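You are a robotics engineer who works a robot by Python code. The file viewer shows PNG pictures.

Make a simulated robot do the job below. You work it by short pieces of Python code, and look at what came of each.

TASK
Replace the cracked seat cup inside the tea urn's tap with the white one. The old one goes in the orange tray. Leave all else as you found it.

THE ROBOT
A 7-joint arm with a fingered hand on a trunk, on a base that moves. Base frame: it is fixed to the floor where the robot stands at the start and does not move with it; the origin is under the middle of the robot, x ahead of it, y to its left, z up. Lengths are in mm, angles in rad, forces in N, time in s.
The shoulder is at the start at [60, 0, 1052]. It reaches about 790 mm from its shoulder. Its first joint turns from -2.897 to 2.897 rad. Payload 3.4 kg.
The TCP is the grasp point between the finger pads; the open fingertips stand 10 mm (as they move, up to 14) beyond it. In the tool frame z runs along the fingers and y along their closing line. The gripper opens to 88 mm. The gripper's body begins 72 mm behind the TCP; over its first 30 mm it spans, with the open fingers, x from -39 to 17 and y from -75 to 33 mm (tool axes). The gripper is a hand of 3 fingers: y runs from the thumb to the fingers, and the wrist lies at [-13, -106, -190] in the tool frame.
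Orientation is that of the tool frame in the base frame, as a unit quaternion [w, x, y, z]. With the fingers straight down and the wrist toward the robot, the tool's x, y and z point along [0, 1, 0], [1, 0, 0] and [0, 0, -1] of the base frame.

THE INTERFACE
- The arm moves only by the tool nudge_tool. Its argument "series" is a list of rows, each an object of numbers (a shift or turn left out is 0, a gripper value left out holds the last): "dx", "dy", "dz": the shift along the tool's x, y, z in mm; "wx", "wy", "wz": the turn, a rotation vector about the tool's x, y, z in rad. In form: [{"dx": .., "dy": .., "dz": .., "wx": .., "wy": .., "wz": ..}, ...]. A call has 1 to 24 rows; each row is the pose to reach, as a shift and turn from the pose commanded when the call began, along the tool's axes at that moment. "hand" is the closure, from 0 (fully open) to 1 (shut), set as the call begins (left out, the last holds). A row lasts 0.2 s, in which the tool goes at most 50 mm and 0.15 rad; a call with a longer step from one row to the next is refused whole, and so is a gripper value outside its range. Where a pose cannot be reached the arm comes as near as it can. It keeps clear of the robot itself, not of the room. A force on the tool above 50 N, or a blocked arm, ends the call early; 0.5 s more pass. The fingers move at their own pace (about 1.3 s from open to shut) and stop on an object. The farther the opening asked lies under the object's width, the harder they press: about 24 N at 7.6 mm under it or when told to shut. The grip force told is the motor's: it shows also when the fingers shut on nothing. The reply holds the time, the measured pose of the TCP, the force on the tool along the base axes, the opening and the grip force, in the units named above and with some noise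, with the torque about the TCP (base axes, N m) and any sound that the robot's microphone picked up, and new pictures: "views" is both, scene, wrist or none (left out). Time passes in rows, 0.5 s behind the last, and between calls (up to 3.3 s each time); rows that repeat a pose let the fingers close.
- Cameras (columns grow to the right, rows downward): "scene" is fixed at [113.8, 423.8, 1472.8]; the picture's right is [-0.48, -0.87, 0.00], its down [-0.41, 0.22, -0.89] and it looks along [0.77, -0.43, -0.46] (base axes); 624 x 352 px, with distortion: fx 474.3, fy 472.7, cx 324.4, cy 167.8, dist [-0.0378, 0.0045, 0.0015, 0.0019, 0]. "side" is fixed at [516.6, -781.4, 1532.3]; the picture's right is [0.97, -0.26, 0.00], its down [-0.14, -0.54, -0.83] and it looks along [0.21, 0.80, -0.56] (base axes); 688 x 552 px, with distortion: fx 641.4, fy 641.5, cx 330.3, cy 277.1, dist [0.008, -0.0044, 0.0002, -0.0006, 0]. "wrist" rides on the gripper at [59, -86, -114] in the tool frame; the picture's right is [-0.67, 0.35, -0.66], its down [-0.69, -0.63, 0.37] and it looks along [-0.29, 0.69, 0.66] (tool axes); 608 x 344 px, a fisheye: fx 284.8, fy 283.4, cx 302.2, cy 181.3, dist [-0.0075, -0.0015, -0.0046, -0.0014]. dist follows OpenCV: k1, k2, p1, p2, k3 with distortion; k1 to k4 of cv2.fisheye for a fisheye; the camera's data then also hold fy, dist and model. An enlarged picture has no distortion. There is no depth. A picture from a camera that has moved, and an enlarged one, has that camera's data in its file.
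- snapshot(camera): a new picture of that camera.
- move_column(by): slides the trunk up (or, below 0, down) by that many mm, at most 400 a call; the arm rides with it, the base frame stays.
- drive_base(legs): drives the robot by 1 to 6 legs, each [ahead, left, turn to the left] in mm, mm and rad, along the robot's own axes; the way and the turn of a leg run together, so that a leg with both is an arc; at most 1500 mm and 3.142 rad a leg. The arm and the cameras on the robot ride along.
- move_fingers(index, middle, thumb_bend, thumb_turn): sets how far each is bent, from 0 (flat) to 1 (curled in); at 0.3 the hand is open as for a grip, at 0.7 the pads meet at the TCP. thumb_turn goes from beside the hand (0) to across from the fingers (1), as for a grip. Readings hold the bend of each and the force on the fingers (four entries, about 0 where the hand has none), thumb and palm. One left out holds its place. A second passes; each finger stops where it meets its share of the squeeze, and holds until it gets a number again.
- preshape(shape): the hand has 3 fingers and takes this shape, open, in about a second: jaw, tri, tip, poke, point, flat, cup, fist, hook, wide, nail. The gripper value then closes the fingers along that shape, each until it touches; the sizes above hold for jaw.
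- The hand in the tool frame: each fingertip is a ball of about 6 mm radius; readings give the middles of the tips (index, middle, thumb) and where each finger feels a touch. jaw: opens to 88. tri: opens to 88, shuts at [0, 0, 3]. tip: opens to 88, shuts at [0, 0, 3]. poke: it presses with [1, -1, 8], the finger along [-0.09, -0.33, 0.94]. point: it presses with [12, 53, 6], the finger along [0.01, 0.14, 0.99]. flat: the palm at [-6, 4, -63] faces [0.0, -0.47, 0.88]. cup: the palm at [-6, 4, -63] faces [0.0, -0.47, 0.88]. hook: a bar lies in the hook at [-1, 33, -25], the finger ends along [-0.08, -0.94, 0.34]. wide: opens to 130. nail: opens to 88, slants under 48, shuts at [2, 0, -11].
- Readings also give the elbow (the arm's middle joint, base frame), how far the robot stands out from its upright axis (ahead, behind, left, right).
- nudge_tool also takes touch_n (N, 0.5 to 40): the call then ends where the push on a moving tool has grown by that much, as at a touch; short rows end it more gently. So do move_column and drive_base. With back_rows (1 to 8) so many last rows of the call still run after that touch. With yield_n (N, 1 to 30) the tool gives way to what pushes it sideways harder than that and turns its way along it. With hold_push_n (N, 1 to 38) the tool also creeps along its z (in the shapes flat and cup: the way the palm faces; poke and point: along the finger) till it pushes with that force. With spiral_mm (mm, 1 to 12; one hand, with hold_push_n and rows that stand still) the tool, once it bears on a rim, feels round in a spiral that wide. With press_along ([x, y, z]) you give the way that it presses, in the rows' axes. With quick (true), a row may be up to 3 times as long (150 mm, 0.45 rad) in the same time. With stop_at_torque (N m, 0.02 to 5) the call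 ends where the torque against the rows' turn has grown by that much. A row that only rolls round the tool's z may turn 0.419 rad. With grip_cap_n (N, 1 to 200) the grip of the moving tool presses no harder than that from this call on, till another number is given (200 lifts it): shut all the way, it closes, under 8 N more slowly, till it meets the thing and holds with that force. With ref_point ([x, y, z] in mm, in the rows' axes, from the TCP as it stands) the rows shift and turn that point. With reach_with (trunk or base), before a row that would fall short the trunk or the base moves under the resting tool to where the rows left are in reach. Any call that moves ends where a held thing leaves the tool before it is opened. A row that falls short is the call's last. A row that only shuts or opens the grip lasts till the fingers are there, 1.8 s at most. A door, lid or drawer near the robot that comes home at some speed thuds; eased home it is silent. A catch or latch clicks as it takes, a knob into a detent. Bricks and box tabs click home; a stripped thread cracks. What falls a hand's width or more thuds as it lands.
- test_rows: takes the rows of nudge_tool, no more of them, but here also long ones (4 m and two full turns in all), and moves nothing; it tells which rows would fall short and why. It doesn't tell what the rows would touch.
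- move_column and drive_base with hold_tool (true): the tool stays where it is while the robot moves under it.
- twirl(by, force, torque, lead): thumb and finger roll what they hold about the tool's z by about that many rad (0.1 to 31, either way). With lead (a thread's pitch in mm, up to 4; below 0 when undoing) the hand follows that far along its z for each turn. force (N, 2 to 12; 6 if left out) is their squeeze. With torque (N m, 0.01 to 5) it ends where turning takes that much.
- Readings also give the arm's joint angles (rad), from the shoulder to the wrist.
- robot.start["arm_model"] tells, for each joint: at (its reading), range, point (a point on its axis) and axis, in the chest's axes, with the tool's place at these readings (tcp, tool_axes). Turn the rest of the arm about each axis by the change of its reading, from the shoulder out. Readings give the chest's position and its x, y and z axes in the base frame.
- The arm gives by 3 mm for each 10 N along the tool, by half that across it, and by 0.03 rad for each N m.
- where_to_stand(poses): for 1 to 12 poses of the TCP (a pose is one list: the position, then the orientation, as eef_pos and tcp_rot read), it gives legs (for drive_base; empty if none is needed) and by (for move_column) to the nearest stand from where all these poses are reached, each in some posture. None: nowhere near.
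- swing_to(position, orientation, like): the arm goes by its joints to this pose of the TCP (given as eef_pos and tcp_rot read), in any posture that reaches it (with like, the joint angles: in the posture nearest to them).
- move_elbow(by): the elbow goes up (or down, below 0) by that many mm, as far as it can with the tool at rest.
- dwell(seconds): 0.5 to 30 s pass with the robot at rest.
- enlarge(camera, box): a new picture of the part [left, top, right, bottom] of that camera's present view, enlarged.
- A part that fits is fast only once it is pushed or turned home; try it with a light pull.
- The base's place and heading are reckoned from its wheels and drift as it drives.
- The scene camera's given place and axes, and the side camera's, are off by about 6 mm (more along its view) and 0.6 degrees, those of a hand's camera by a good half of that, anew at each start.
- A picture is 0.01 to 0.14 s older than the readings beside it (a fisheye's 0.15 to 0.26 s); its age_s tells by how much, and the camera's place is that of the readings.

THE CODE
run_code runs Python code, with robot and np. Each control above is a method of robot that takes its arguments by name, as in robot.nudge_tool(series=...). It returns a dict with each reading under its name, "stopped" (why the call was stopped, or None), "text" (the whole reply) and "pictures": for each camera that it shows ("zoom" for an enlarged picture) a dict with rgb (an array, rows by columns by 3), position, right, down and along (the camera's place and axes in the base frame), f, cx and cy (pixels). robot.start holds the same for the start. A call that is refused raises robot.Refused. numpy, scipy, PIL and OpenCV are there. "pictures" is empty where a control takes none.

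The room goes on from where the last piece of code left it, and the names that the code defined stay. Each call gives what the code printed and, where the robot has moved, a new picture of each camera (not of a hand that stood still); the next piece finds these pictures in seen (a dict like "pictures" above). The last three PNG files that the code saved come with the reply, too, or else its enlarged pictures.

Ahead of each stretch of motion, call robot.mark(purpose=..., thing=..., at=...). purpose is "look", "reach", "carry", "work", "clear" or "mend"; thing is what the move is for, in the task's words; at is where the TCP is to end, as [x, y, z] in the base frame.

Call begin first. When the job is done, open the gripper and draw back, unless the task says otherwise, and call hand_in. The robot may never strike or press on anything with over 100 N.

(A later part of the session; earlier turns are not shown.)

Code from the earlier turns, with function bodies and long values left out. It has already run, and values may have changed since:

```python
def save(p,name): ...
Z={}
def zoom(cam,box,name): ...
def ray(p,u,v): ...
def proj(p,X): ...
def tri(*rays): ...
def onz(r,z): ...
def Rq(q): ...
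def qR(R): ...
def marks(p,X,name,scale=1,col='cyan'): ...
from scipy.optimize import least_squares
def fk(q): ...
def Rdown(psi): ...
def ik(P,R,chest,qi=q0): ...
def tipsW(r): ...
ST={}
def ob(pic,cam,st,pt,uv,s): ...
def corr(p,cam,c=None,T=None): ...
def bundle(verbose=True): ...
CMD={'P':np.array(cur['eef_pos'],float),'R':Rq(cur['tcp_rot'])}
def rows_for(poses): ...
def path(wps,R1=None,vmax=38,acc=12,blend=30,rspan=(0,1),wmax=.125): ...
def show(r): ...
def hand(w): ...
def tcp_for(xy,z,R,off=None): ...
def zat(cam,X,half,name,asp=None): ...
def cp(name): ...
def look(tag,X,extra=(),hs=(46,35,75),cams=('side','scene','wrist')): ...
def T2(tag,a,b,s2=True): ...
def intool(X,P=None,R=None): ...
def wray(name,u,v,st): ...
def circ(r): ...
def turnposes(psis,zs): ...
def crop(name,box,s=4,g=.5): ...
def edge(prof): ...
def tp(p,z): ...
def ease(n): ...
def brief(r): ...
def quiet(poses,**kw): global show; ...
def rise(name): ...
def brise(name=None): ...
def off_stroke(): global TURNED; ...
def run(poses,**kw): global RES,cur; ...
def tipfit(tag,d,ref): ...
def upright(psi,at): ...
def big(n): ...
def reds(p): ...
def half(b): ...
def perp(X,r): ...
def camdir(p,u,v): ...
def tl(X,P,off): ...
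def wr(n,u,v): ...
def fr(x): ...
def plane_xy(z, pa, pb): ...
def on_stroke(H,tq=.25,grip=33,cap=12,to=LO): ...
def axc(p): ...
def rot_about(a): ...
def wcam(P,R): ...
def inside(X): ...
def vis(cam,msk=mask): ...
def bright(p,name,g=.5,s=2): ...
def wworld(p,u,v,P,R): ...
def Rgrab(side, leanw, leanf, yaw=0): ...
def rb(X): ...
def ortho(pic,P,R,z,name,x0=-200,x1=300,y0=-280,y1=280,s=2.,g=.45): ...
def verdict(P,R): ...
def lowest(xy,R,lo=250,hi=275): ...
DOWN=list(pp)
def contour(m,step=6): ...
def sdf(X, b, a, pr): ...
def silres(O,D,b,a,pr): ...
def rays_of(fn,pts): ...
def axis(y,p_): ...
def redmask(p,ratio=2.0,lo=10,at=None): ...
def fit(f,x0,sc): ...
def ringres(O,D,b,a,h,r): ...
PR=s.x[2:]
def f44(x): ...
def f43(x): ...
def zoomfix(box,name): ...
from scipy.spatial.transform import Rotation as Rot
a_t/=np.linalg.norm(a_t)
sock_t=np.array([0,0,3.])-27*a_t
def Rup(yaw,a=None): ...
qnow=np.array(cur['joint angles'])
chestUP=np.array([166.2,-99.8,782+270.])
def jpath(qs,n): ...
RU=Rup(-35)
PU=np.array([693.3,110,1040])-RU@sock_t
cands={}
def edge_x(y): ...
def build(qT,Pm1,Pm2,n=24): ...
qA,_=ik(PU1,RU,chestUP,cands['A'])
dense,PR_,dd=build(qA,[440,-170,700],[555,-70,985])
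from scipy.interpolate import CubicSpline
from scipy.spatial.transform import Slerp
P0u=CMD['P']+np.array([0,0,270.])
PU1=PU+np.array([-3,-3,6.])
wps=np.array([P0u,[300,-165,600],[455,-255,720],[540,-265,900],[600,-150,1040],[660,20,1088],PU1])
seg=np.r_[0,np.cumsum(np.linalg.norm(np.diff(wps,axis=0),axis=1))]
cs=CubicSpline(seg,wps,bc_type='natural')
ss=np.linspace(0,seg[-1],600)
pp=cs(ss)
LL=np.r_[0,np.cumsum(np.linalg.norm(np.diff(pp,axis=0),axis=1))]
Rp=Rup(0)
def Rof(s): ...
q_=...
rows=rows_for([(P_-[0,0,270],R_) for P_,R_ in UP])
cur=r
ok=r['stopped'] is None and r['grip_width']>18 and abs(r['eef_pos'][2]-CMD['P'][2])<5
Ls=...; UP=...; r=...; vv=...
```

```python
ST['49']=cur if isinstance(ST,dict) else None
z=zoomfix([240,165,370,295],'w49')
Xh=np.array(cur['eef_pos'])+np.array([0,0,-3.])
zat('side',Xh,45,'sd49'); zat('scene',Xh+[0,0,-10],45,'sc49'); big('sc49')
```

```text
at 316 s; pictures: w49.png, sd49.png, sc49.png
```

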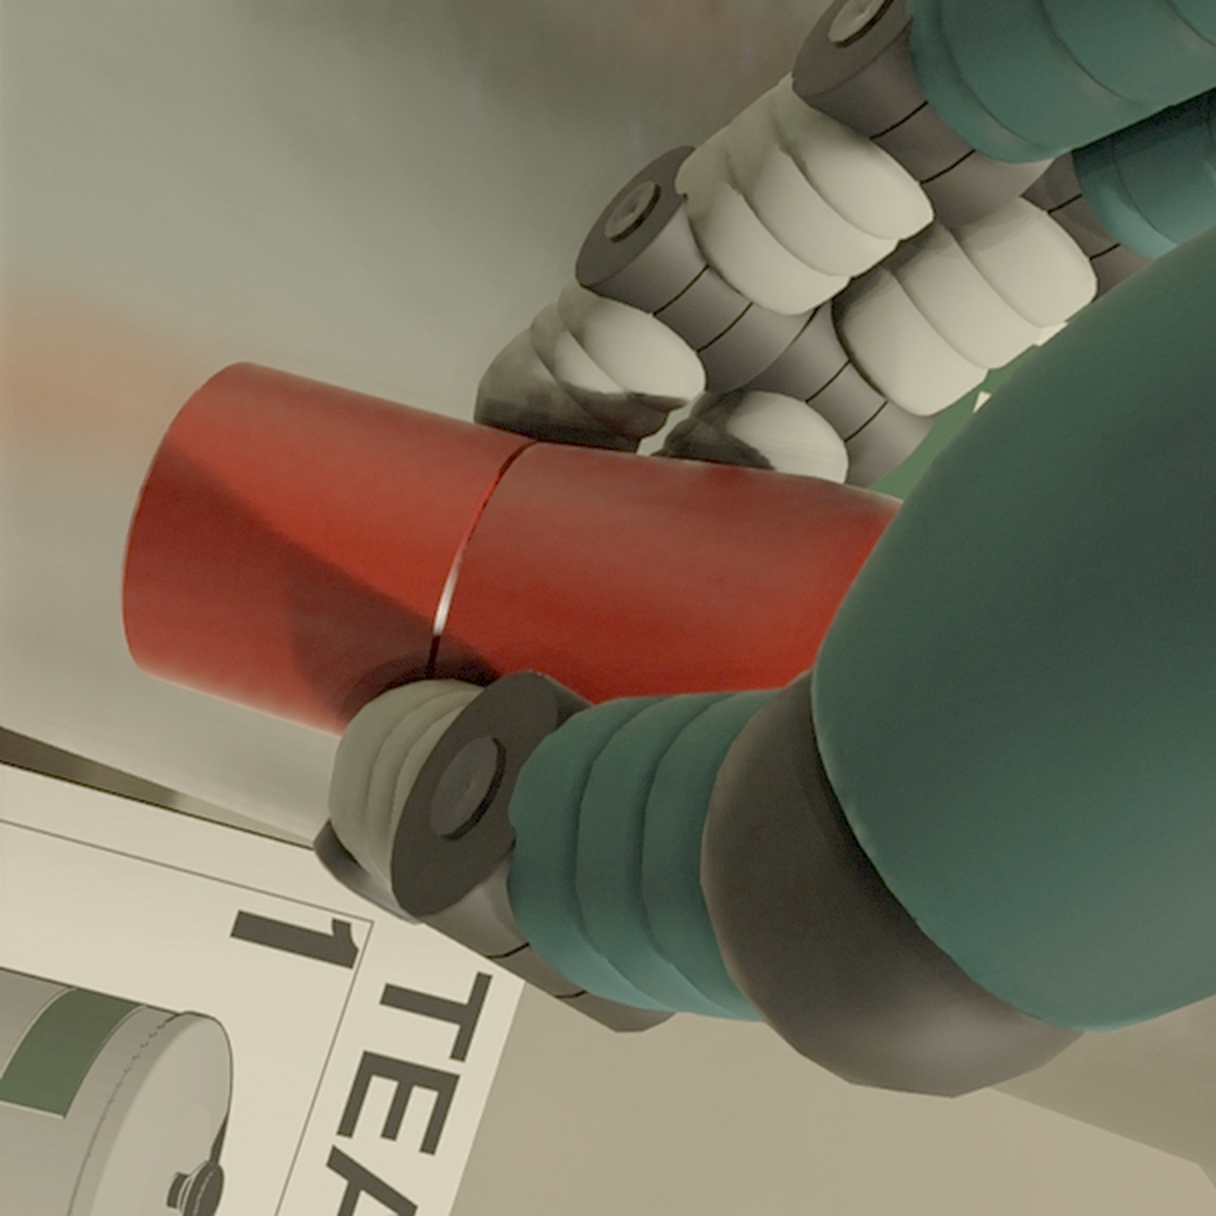

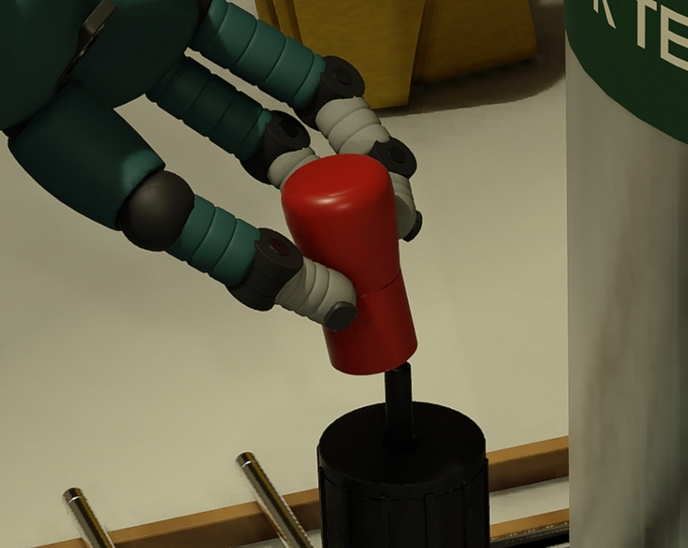

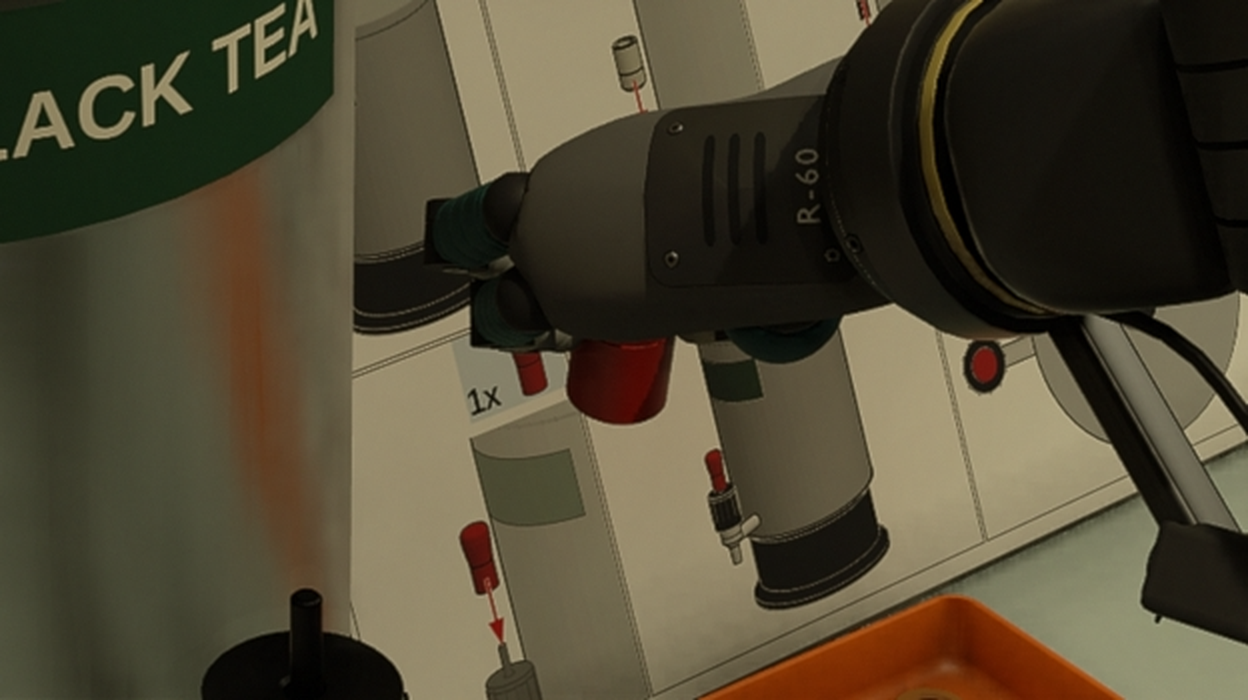

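```python
print(PR)
print(wr('w49',600,600)); print(ray(cp('sd49'),300,300))
import cv2
from PIL import Image, ImageDraw
def redpts(name,step=5,ratio=1.7):
    im=Z[name]['rgb'].astype(float)
    im=cv2.GaussianBlur(im,(0,0),0.8)
    m=((im[...,0]>ratio*im[...,1])&(im[...,0]>25)&(im[...,0]>ratio*im[...,2])).astype(np.uint8)
    return m
for nm in ['w49','sd49','sc49']:
    print(nm,Z[nm]['rgb'].shape,Z[nm]['f'])
def showm(name,m,box,s,out):
    im=(255*(Z[name]['rgb']/255.)**0.6).astype(np.uint8)
    cs_,_=cv2.findContours(m,cv2.RETR_EXTERNAL,cv2.CHAIN_APPROX_NONE)
    I=Image.fromarray(im).crop(box).resize(((box[2]-box[0])*s,(box[3]-box[1])*s),Image.BICUBIC); d=ImageDraw.Draw(I)
    for c in cs_:
        for x,y in c[::3,0]:
            X,Y=(x-box[0]+.5)*s,(y-box[1]+.5)*s; d.ellipse([X-1,Y-1,X+1,Y+1],fill='cyan')
    I.save(out)
showm('sd49',redpts('sd49'),[240,130,460,420],3,'a.png')
showm('sc49',redpts('sc49',ratio=2.0),[260,150,360,230],8,'b.png')
showm('w49',redpts('w49',ratio=1.5),[80,320,950,780],1,'c.png')
```

```text
[10.71 22.32 13.16 41.49 50.24  4.53]
(array([  61.42,  -86.76, -115.98]), array([-0.66,  0.45,  0.6 ]))
(array([ 515.55, -788.32, 1536.37]), array([ 0.15,  0.87, -0.48]))
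w49 (608, 608, 3) 1233.8
sd49 (548, 688, 3) 3906.5
sc49 (350, 624, 3) 1836.2
at 316 s; pictures: a.png, b.png, c.png
```

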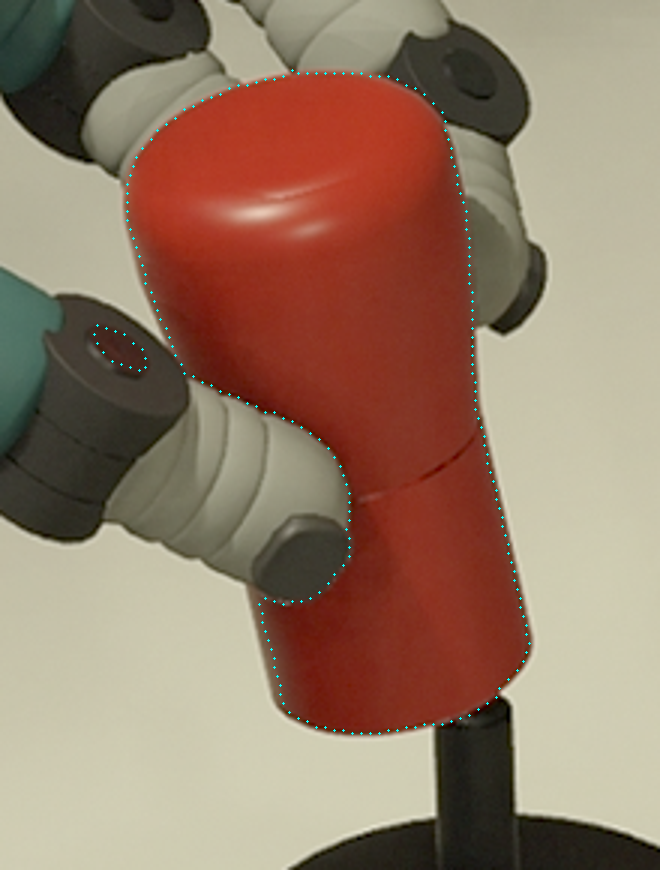

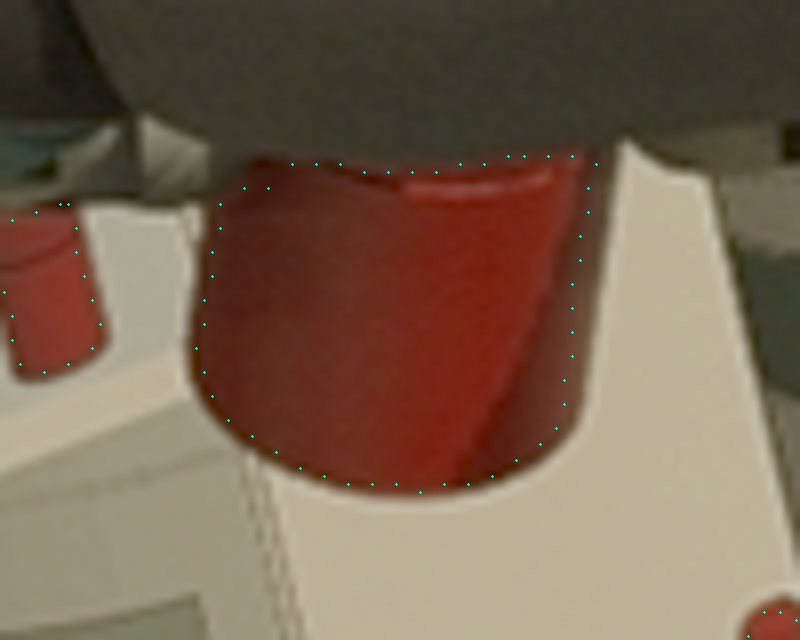

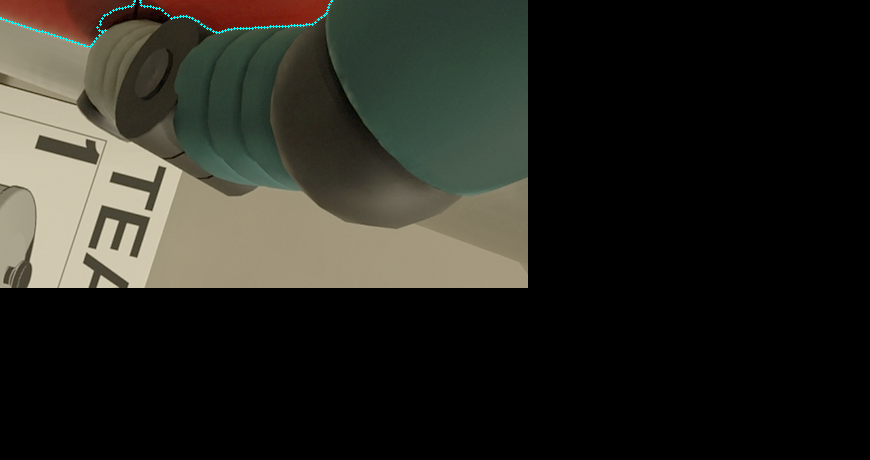

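```python
from scipy.ndimage import map_coordinates, gaussian_filter1d
def edgepts(name,ratio,keep,step=4,rng=4):
    m=redpts(name,ratio=ratio)
    m=cv2.morphologyEx(m,cv2.MORPH_CLOSE,np.ones((5,5),np.uint8))
    cs_,_=cv2.findContours(m,cv2.RETR_EXTERNAL,cv2.CHAIN_APPROX_NONE)
    im=(Z[name]['rgb']/255.)
    out=[]
    for c in cs_:
        c=c[:,0].astype(float)
        if len(c)<60: continue
        s=gaussian_filter1d(c,3,axis=0,mode='wrap'); t=np.roll(s,-1,0)-np.roll(s,1,0)
        for i in range(0,len(c),step):
            if not keep(*s[i]): continue
            n=np.array([t[i,1],-t[i,0]]); n/=np.linalg.norm(n)+1e-9
            k=np.arange(-rng,rng+.01,0.25); xy=s[i]+k[:,None]*n
            pr=np.stack([map_coordinates(im[...,ch],[xy[:,1],xy[:,0]],order=1) for ch in range(3)],1)
            g=np.linalg.norm(gaussian_filter1d(pr,2.5,axis=0,order=1),axis=1)
            j=g.argmax()
            if 0<j<len(k)-1: out.append(xy[j])
    return np.array(out)
def drawp(name,pts,box,s,out):
    im=(255*(Z[name]['rgb']/255.)**0.6).astype(np.uint8)
    I=Image.fromarray(im).crop(box).resize(((box[2]-box[0])*s,(box[3]-box[1])*s),Image.BICUBIC); d=ImageDraw.Draw(I)
    for x,y in pts:
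        X,Y=(x-box[0]+.5)*s,(y-box[1]+.5)*s; d.ellipse([X-1.5,Y-1.5,X+1.5,Y+1.5],fill='cyan')
    I.save(out)
e_sd=edgepts('sd49',1.7,lambda x,y: 270<x<430 and 140<y<385 and not (x<362 and 240<y<338))
e_sc=edgepts('sc49',1.8,lambda x,y: 280<x<342 and 176<y<220,step=2,rng=5)
e_w=edgepts('w49',1.45,lambda x,y: (x<232 and 170<y<300) or (x<160 and y<375 and y>170) or (390<x<440 and 200<y<255))
drawp('sd49',e_sd,[240,130,460,420],3,'a.png');drawp('sc49',e_sc,[260,150,360,230],8,'b.png');drawp('w49',e_w,[30,150,480,400],2,'c.png')
def RD(name,pts):
    rr=[ray(cp(name),u,v) for u,v in pts]; return rr[0][0],np.array([r_[1] for r_ in rr])
def RW(name,pts,P,R):
    rr=[wr(name,u,v) for u,v in pts]; return P+R@rr[0][0],np.array([R@r_[1] for r_ in rr])
Pn=np.array(cur['eef_pos']); Rn=CMD['R']
Os,Ds=RD('sd49',e_sd); Oc,Dc=RD('sc49',e_sc); Ow,Dw=RW('w49',e_w,Pn,Rn)
ringw=np.array([(535,443),(500,475),(470,535),(448,595),(434,655)])/2-0.25
_,Dr=RW('w49',ringw,Pn,Rn)
def ax2(x): a=np.array([x[0],x[1],1.]); return a/np.linalg.norm(a)
def fA(x,use):
    b=x[:3]; a=ax2(x[3:5]); dw=x[5:8]; out=[]
    if 's' in use: out.append(silres(Os,Ds,b,a,PR))
    if 'c' in use: out.append(silres(Oc,Dc,b,a,PR))
    if 'w' in use: out.append(silres(Ow+dw,Dw,b,a,PR)); out.append(ringres(Ow+dw,Dr,b,a,PR[1],PR[0]))
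    out.append(dw*0.1)
    return np.concatenate(out)
b0=Pn+Rn@sock_t
for use in ['scw','sc','sw','w']:
    s_=least_squares(fA,np.r_[b0,-0.15,0,0,0,0],args=(use,),loss='soft_l1',f_scale=0.15,diff_step=None,x_scale=[1,1,1,.02,.02,1,1,1])
    a_=ax2(s_.x[3:5]); print(use,s_.x[:3],np.round(a_,3)*100,'dw',s_.x[5:],'rms %.2f'%np.sqrt(np.mean(s_.fun**2)),'tool: b',Rn.T@(s_.x[:3]-Pn),'a',100*Rn.T@a_)
```

```text
Traceback (most recent call last):
  File "code104", line 49, in <module>
    s_=least_squares(fA,np.r_[b0,-0.15,0,0,0,0],args=(use,),loss='soft_l1',f_scale=0.15,diff_step=None,x_scale=[1,1,1,.02,.02,1,1,1])
  File "code104", line 42, in fA
    if 's' in use: out.append(silres(Os,Ds,b,a,PR))
                              ~~~~~~^^^^^^^^^^^^^^
  File "code83", line 21, in silres
    return sdf(O[:,None]+D[:,None]*t[...,None],b,a,pr).min(1)
               ~~~~~~~~~^~~~~~~~~~~~~~~~~~~~~~
ValueError: operands could not be broadcast together with shapes (3,1) (115,161,3)
at 316 s; pictures: a.png, b.png, c.png
```

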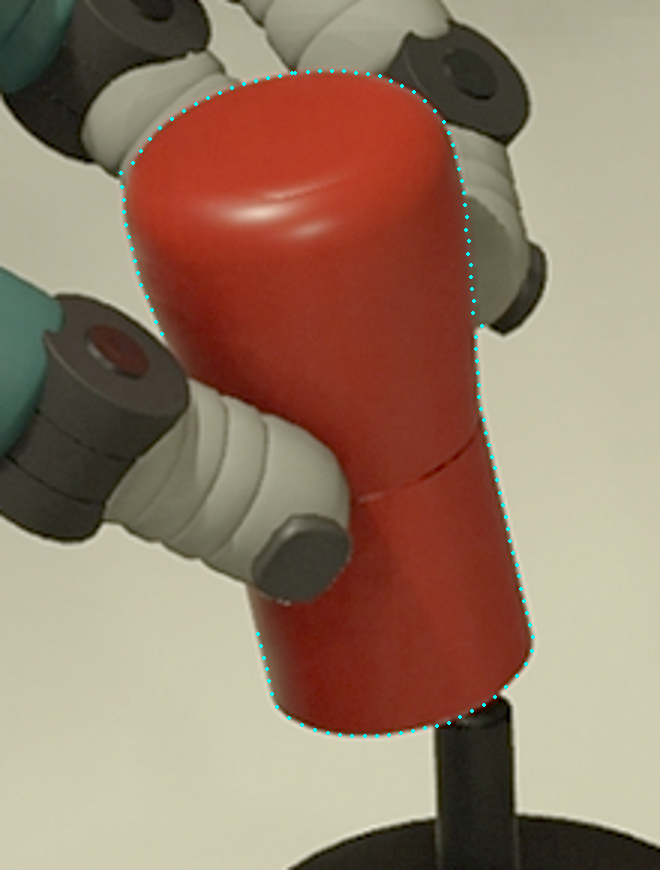

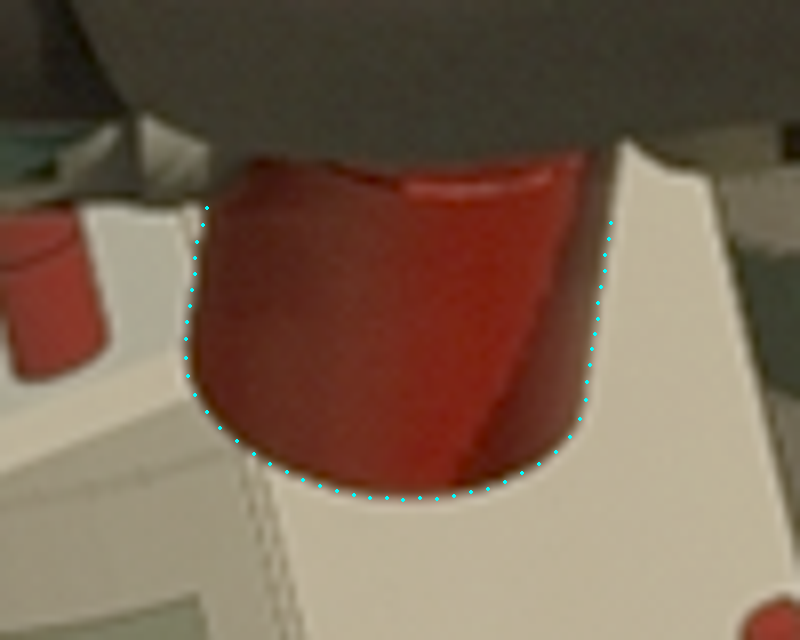

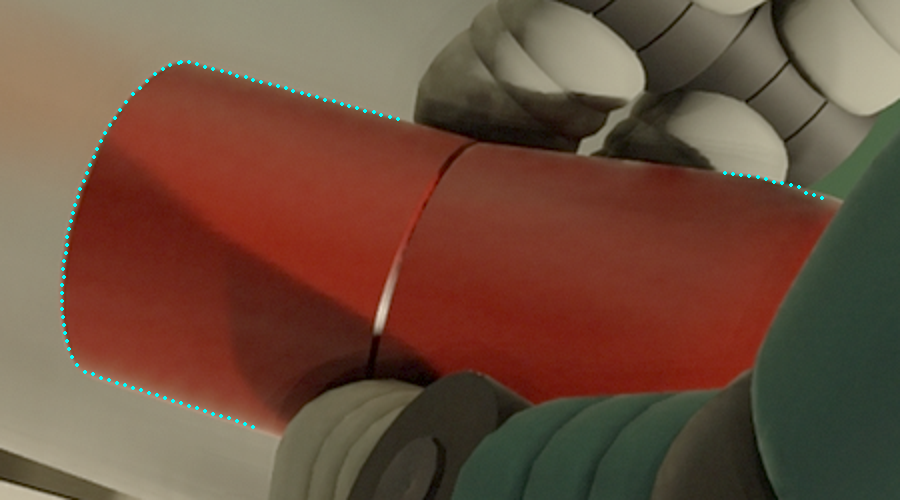

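```python
def RD(name,pts):
    rr=[ray(cp(name),u,v) for u,v in pts]; return np.array([r_[0] for r_ in rr]),np.array([r_[1] for r_ in rr])
def RW(name,pts,P,R):
    rr=[wr(name,u,v) for u,v in pts]; return np.array([P+R@r_[0] for r_ in rr]),np.array([R@r_[1] for r_ in rr])
Os,Ds=RD('sd49',e_sd); Oc,Dc=RD('sc49',e_sc); Ow,Dw=RW('w49',e_w,Pn,Rn); Or,Dr=RW('w49',ringw,Pn,Rn)
def fA(x,use):
    b=x[:3]; a=ax2(x[3:5]); dw=x[5:8]; out=[]
    if 's' in use: out.append(silres(Os,Ds,b,a,PR))
    if 'c' in use: out.append(silres(Oc,Dc,b,a,PR))
    if 'w' in use: out.append(silres(Ow+dw,Dw,b,a,PR)); out.append(ringres(Or+dw,Dr,b,a,PR[1],PR[0]))
    out.append(dw*0.1)
    return np.concatenate(out)
FIT={}
for use in ['scw','sc','sw','w']:
    s_=least_squares(fA,np.r_[b0,-0.15,0,0,0,0],args=(use,),loss='soft_l1',f_scale=0.15,x_scale=[1,1,1,.02,.02,1,1,1])
    a_=ax2(s_.x[3:5]); FIT[use]=s_.x
    print(use,s_.x[:3],np.round(a_,3)*100,'dw',s_.x[5:],'rms %.2f'%np.sqrt(np.mean(s_.fun**2)),'tool: b',Rn.T@(s_.x[:3]-Pn),'a',100*Rn.T@a_)
print('stem top',tri(ray(cp('sd49'),397.5,366),ray(cp('sc49'),305.5/2-.25,597/2-.25)))
```

```text
scw [ 674.63   43.53 1061.83] [-16.5   4.3  98.5] dw [-1.25 -0.13 -0.37] rms 0.20 tool: b [16.59  1.34 19.95] a [-68.04  -1.71 -73.26]
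sc [ 674.54   43.67 1061.86] [-16.2   3.2  98.6] dw [0. 0. 0.] rms 0.24 tool: b [16.66  1.42 19.81] a [-68.61  -2.51 -72.71]
sw [ 673.87   39.22 1064.16] [-16.8   3.9  98.5] dw [-1.77 -4.48  1.86] rms 0.19 tool: b [13.71 -2.69 19.66] a [-68.01  -2.2  -73.28]
w [ 675.85   43.66 1062.06] [-14.8   4.5  98.8] dw [ 0. -0. -0.] rms 0.14 tool: b [15.82  2.08 20.6 ] a [-69.05  -0.65 -72.33]
stem top (array([ 693.48,  110.28, 1018.87]), [0.014379740103084706, 0.014379740102717161])
at 316 s; pictures: none, as the robot has not moved
```

```python
STEM=np.array([693.45,110.25,1019.0])
xb=FIT['scw']; bW=xb[:3]; aW=ax2(xb[3:5])
bT=CMD['R'].T@(bW-CMD['P'])     # relative to the commanded pose
aT=CMD['R'].T@aW
def right_up(R,a_tool):
    v=R@a_tool; ax=np.cross(v,[0,0,1.]); s=np.linalg.norm(ax)
    return Rot.from_rotvec(ax/s*np.arcsin(s)).as_matrix()@R
R1=right_up(CMD['R'],aT)
goal=STEM+[0,0,7.]
sl=Slerp([0,1],Rot.from_matrix([CMD['R'],R1]))
poses=[]
for s,sz in [(0.14,0.05),(0.42,0.22),(0.7,0.48),(0.9,0.74),(0.985,0.92),(1,1)]:
    R_=sl([s]).as_matrix()[0]
    B=np.r_[bW[:2]+(goal[:2]-bW[:2])*s, bW[2]+(goal[2]-bW[2])*sz]
    poses.append((B-R_@bT,R_))
t=robot.test_rows(series=rows_for(poses))['text']; print(t)
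q_=np.array(cur['joint angles'])
for P_,R_ in poses:
    q_,e_=ik(P_,R_,chestUP,q_); print(P_,q_,e_)
if t.startswith('every row'):
    r=run(poses); print(r['joint angles'])
    zoomfix([215,150,365,300],'w50'); zat('side',STEM+[0,0,25],45,'sd50'); zat('scene',STEM+[0,0,5],45,'sc50'); big('sc50')
```

```text
every row is in reach
fingertips at the last pose, as now bent (base frame): [[696.0, 123.0, 1046.0], [706.0, 119.0, 1055.0], [683.0, 97.0, 1049.0]]
[ 670.79   52.51 1084.55] [ 2.    0.15  2.49  2.14 -1.36  0.27  0.3 ] 0.0017902095459143995
[ 677.21   70.89 1078.73] [ 1.95  0.07  2.46  2.06 -1.1   0.26  0.11] 0.003977705167895825
[ 683.63   89.27 1069.62] [ 1.98 -0.03  2.48  1.98 -0.81  0.25 -0.1 ] 0.004671350163962197
[ 688.22  102.39 1060.42] [ 2.04 -0.09  2.54  1.93 -0.63  0.25 -0.24] 0.0028897671869754222
[ 690.18  107.97 1054.01] [ 2.05 -0.13  2.55  1.91 -0.56  0.24 -0.28] 0.0010629228715504288
[ 690.52  108.96 1051.15] [ 2.05 -0.14  2.55  1.91 -0.55  0.23 -0.28] 5.744286260538072e-05
t 317.1 pos [690.8, 109.9, 1051.6] cmd [ 690.52  108.96 1051.15] yaw 59.5 zax [ 58.3 -35.9 -72.9] F [-0.2, 0.0, -0.7] T [0.0, 0.0, -0.01] w 17.2 gf 4.9 stop None
    finger forces: [2.6, 2.6, 0.0, 0.1, 5.1, 0.0]
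    fingertips: [[5.2, 13.8, 3.2], [-9.3, 15.3, 3.3], [0.0, -15.0, 2.5]]
    touch: [[2.6, 9.8, 3.1], [-8.1, 11.3, 2.6], [0.2, -11.9, 2.8]]
    joints allow a turn about the tool's z of: [0.0, 0.0]
[1.85, -0.155, 2.321, 1.915, -0.38, 0.216, -0.438]
at 317 s; pictures: scene, wrist, side, w50.png, sd50.png, sc50.png
```

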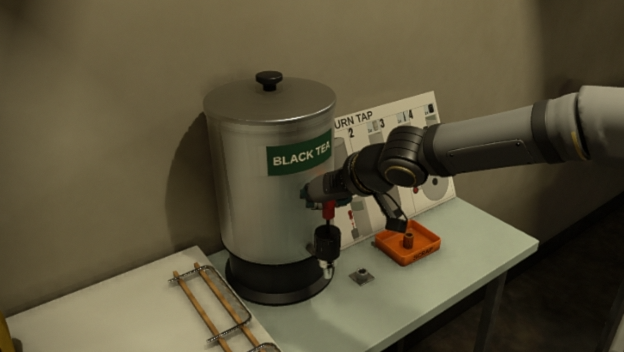

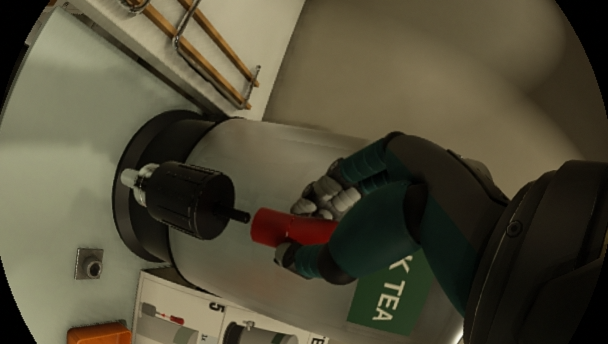

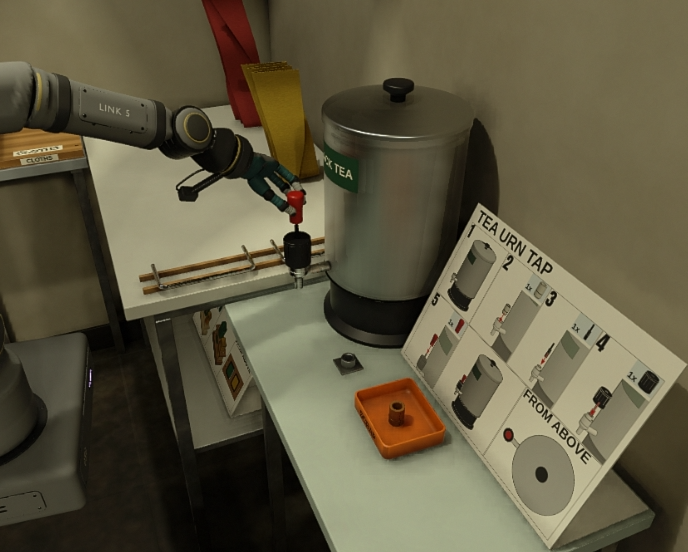

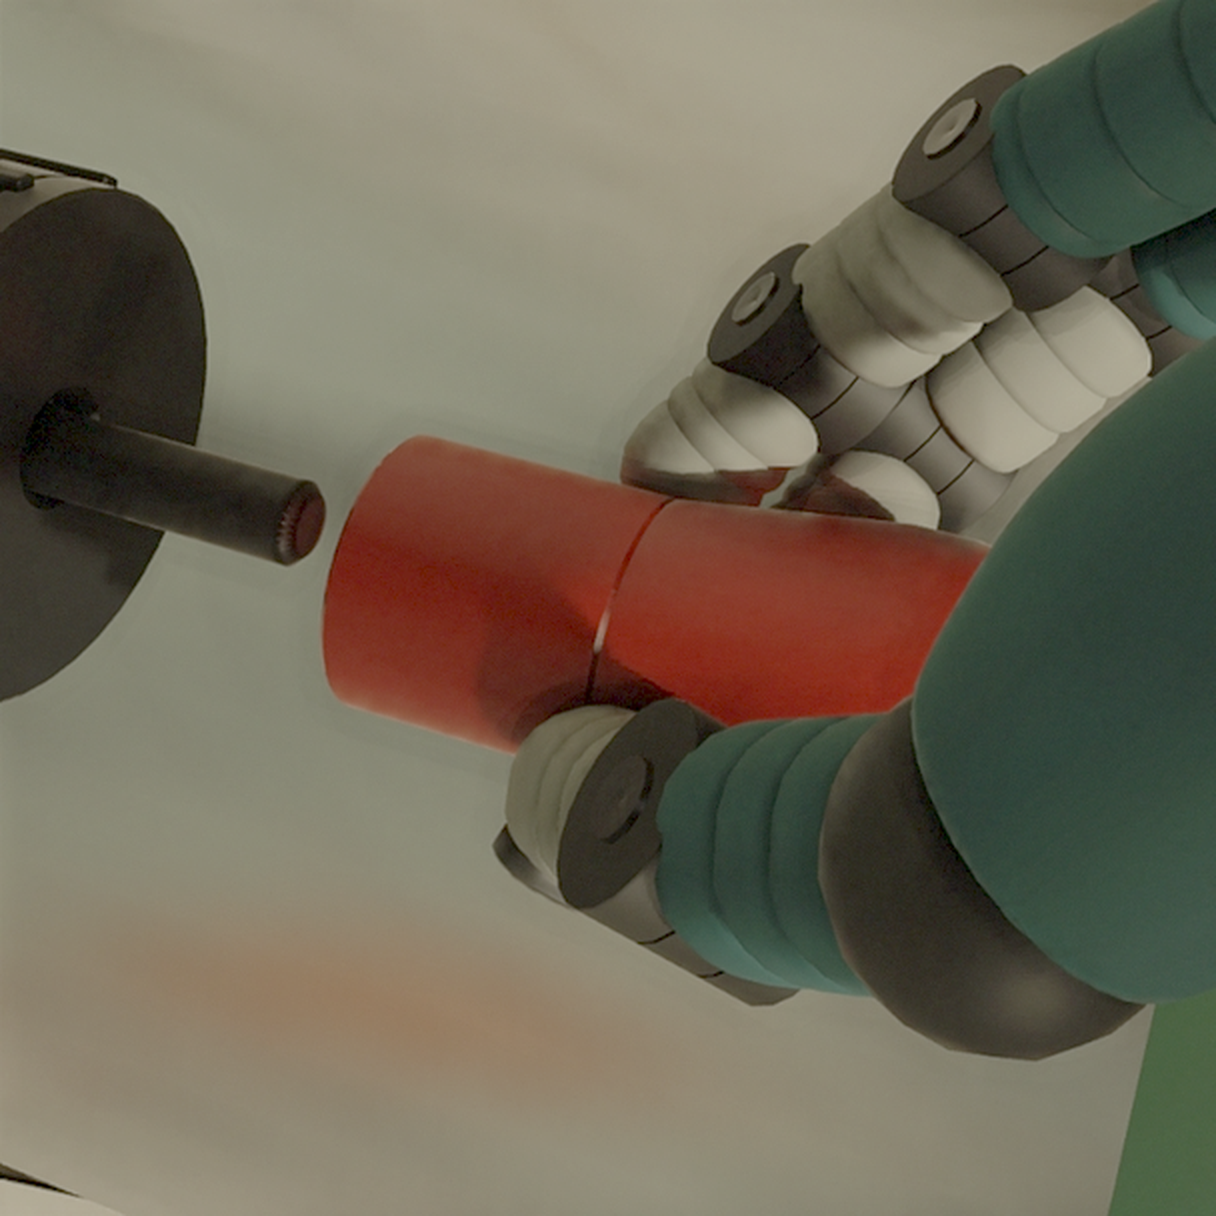

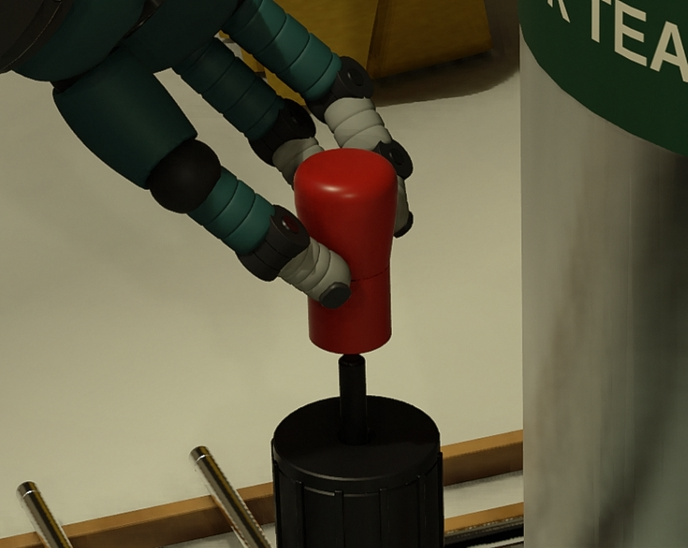

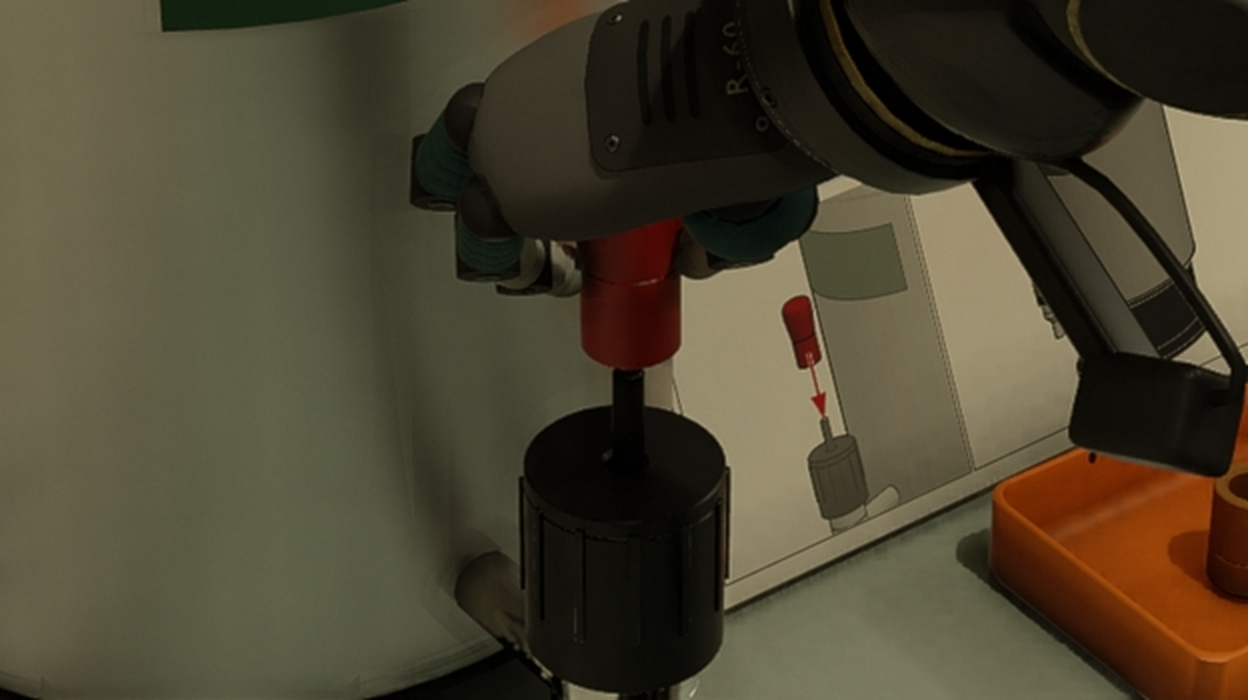

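```python
zoomfix([215,150,365,300],'w51'); zat('side',STEM+[0,0,25],45,'sd51'); zat('scene',STEM+[0,0,5],45,'sc51'); big('sc51')
print([Z[n].get('age_s') for n in ['w50','w51','sd50','sd51']])
e_sd=edgepts('sd51',1.7,lambda x,y: 280<x<420 and 140<y<360 and not (x<356 and 200<y<312))
e_sc=edgepts('sc51',1.8,lambda x,y: 280<x<350 and 148<y<190 and not (302<x<326 and y>178),step=2,rng=5)
Os,Ds=RD('sd51',e_sd); Oc,Dc=RD('sc51',e_sc)
s_=least_squares(fA,np.r_[STEM+[0,0,7],0,0,0,0,0],args=('sc',),loss='soft_l1',f_scale=0.15,x_scale=[1,1,1,.02,.02,1,1,1])
print(s_.x[:3],100*ax2(s_.x[3:5]),np.sqrt(np.mean(s_.fun**2)))
```

```text
[0.205, 0.205, 0.128, 0.128]
[ 693.21  109.65 1026.88] [ 0.8   1.97 99.98] 0.23616798768167763
at 317 s; pictures: w51.png, sd51.png, sc51.png
```

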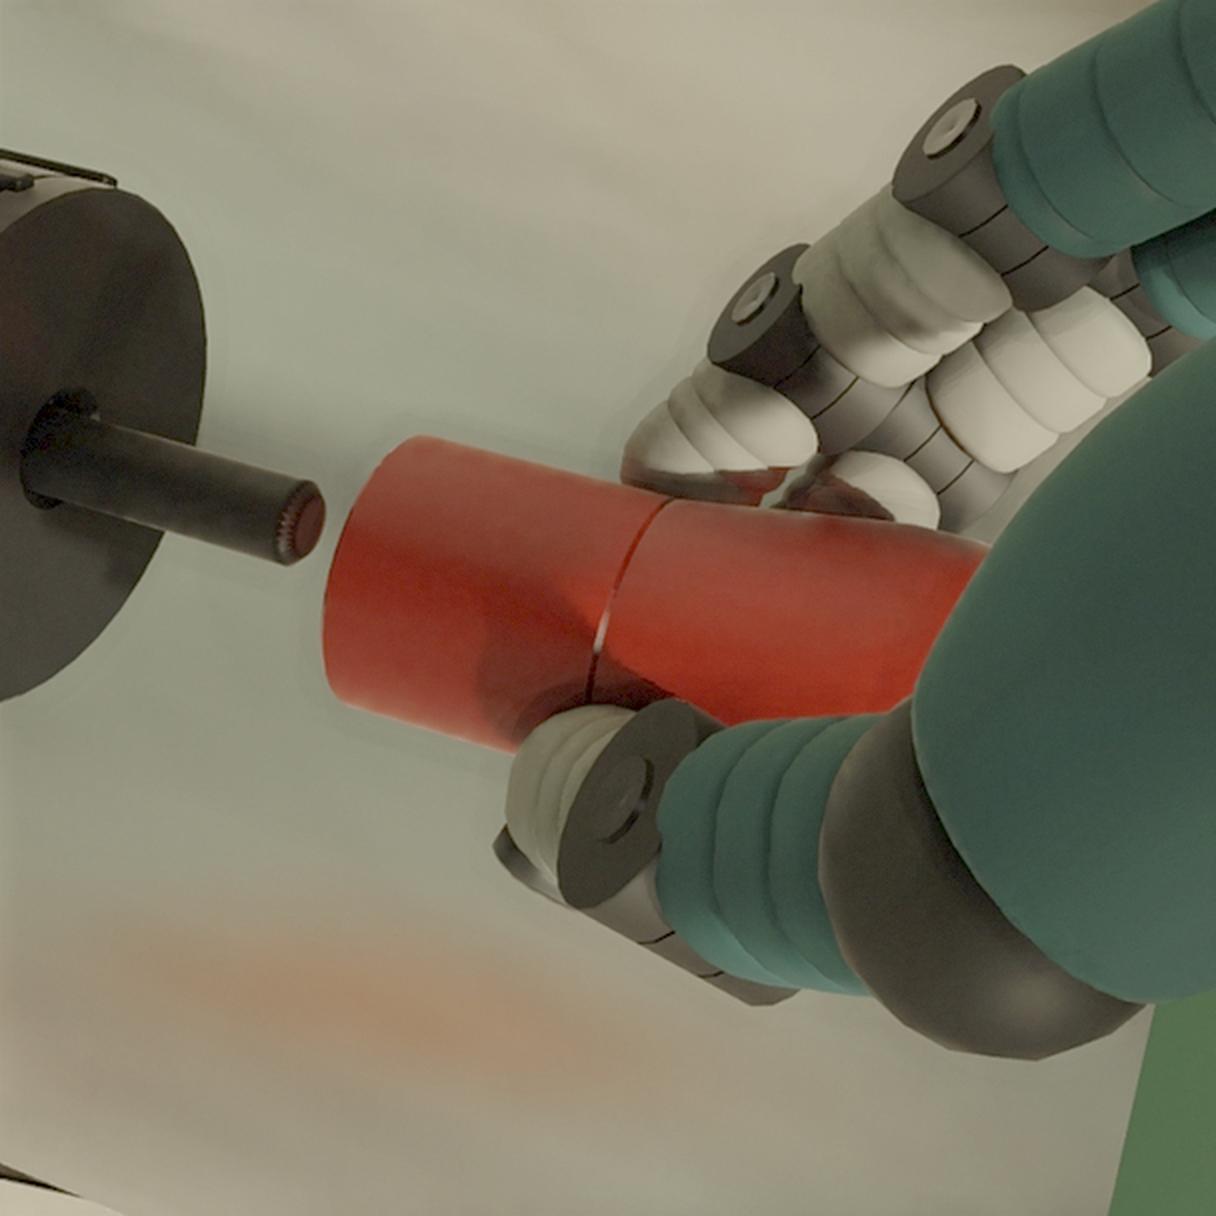

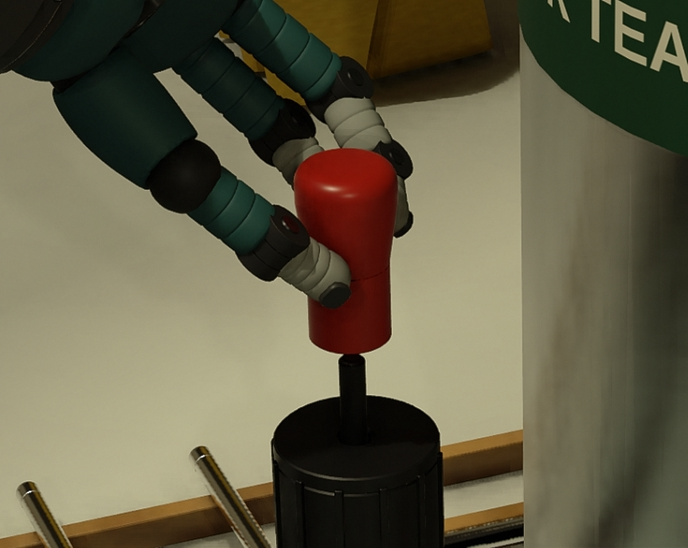

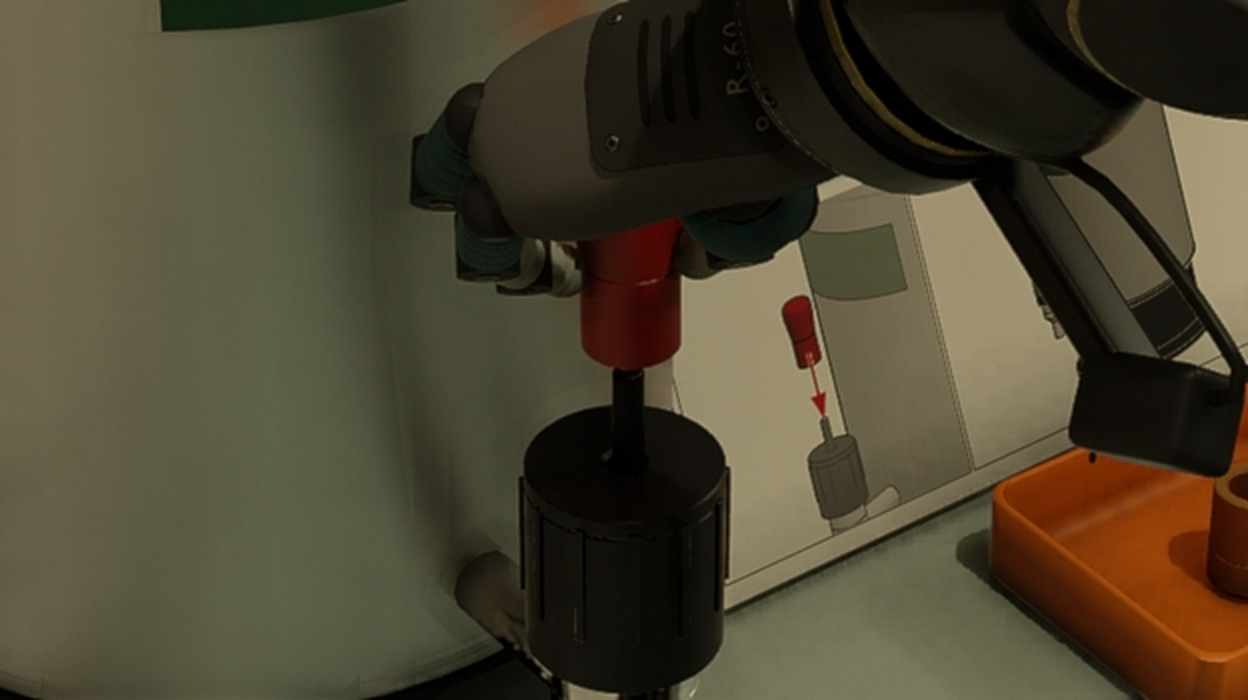

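```python
P_=CMD['P'].copy(); R_=CMD['R'].copy()
r=run([(P_+[0,0,-2.5],R_),(P_+[0,0,-4.5],R_),(P_+[0,0,-4.5],R_)],touch_n=3)
zoomfix([215,150,365,300],'w52'); zat('side',STEM+[0,0,25],45,'sd52'); zat('scene',STEM+[0,0,5],45,'sc52'); big('sc52')
print([Z[n].get('age_s') for n in ['w52','sd52','sc52']])
e_sd=edgepts('sd52',1.7,lambda x,y: 280<x<420 and 140<y<375 and not (x<356 and 215<y<327) and not (335<x<370 and y>340))
e_sc=edgepts('sc52',1.8,lambda x,y: 280<x<350 and 156<y<200 and not (302<x<326 and y>178),step=2,rng=5)
Os,Ds=RD('sd52',e_sd); Oc,Dc=RD('sc52',e_sc)
s_=least_squares(fA,np.r_[STEM+[0,0,3],0,0,0,0,0],args=('sc',),loss='soft_l1',f_scale=0.15,x_scale=[1,1,1,.02,.02,1,1,1])
print(s_.x[:3],100*ax2(s_.x[3:5]),np.sqrt(np.mean(s_.fun**2)))
```

```text
t 318.0 pos [692.2, 109.0, 1047.0] cmd [ 690.52  108.96 1046.65] yaw 59.6 zax [ 58.5 -35.5 -72.9] F [0.4, 0.3, -0.4] T [-0.02, -0.02, 0.0] w 17.2 gf 5.1 stop None
    finger forces: [2.5, 2.7, 0.0, 0.0, 5.1, 0.0]
    fingertips: [[5.2, 13.8, 3.2], [-9.3, 15.3, 3.3], [0.0, -15.0, 2.5]]
    touch: [[2.7, 9.6, 3.5], [-8.3, 10.3, 1.7], [0.6, -11.9, 3.2]]
    joints allow a turn about the tool's z of: [0.0, 0.0]
[0.202, 0.091, 0.102]
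[ 694.2   109.41 1022.21] [ 0.75  2.78 99.96] 0.23148512588236514
at 318 s; pictures: scene, wrist, side, w52.png, sd52.png, sc52.png
```

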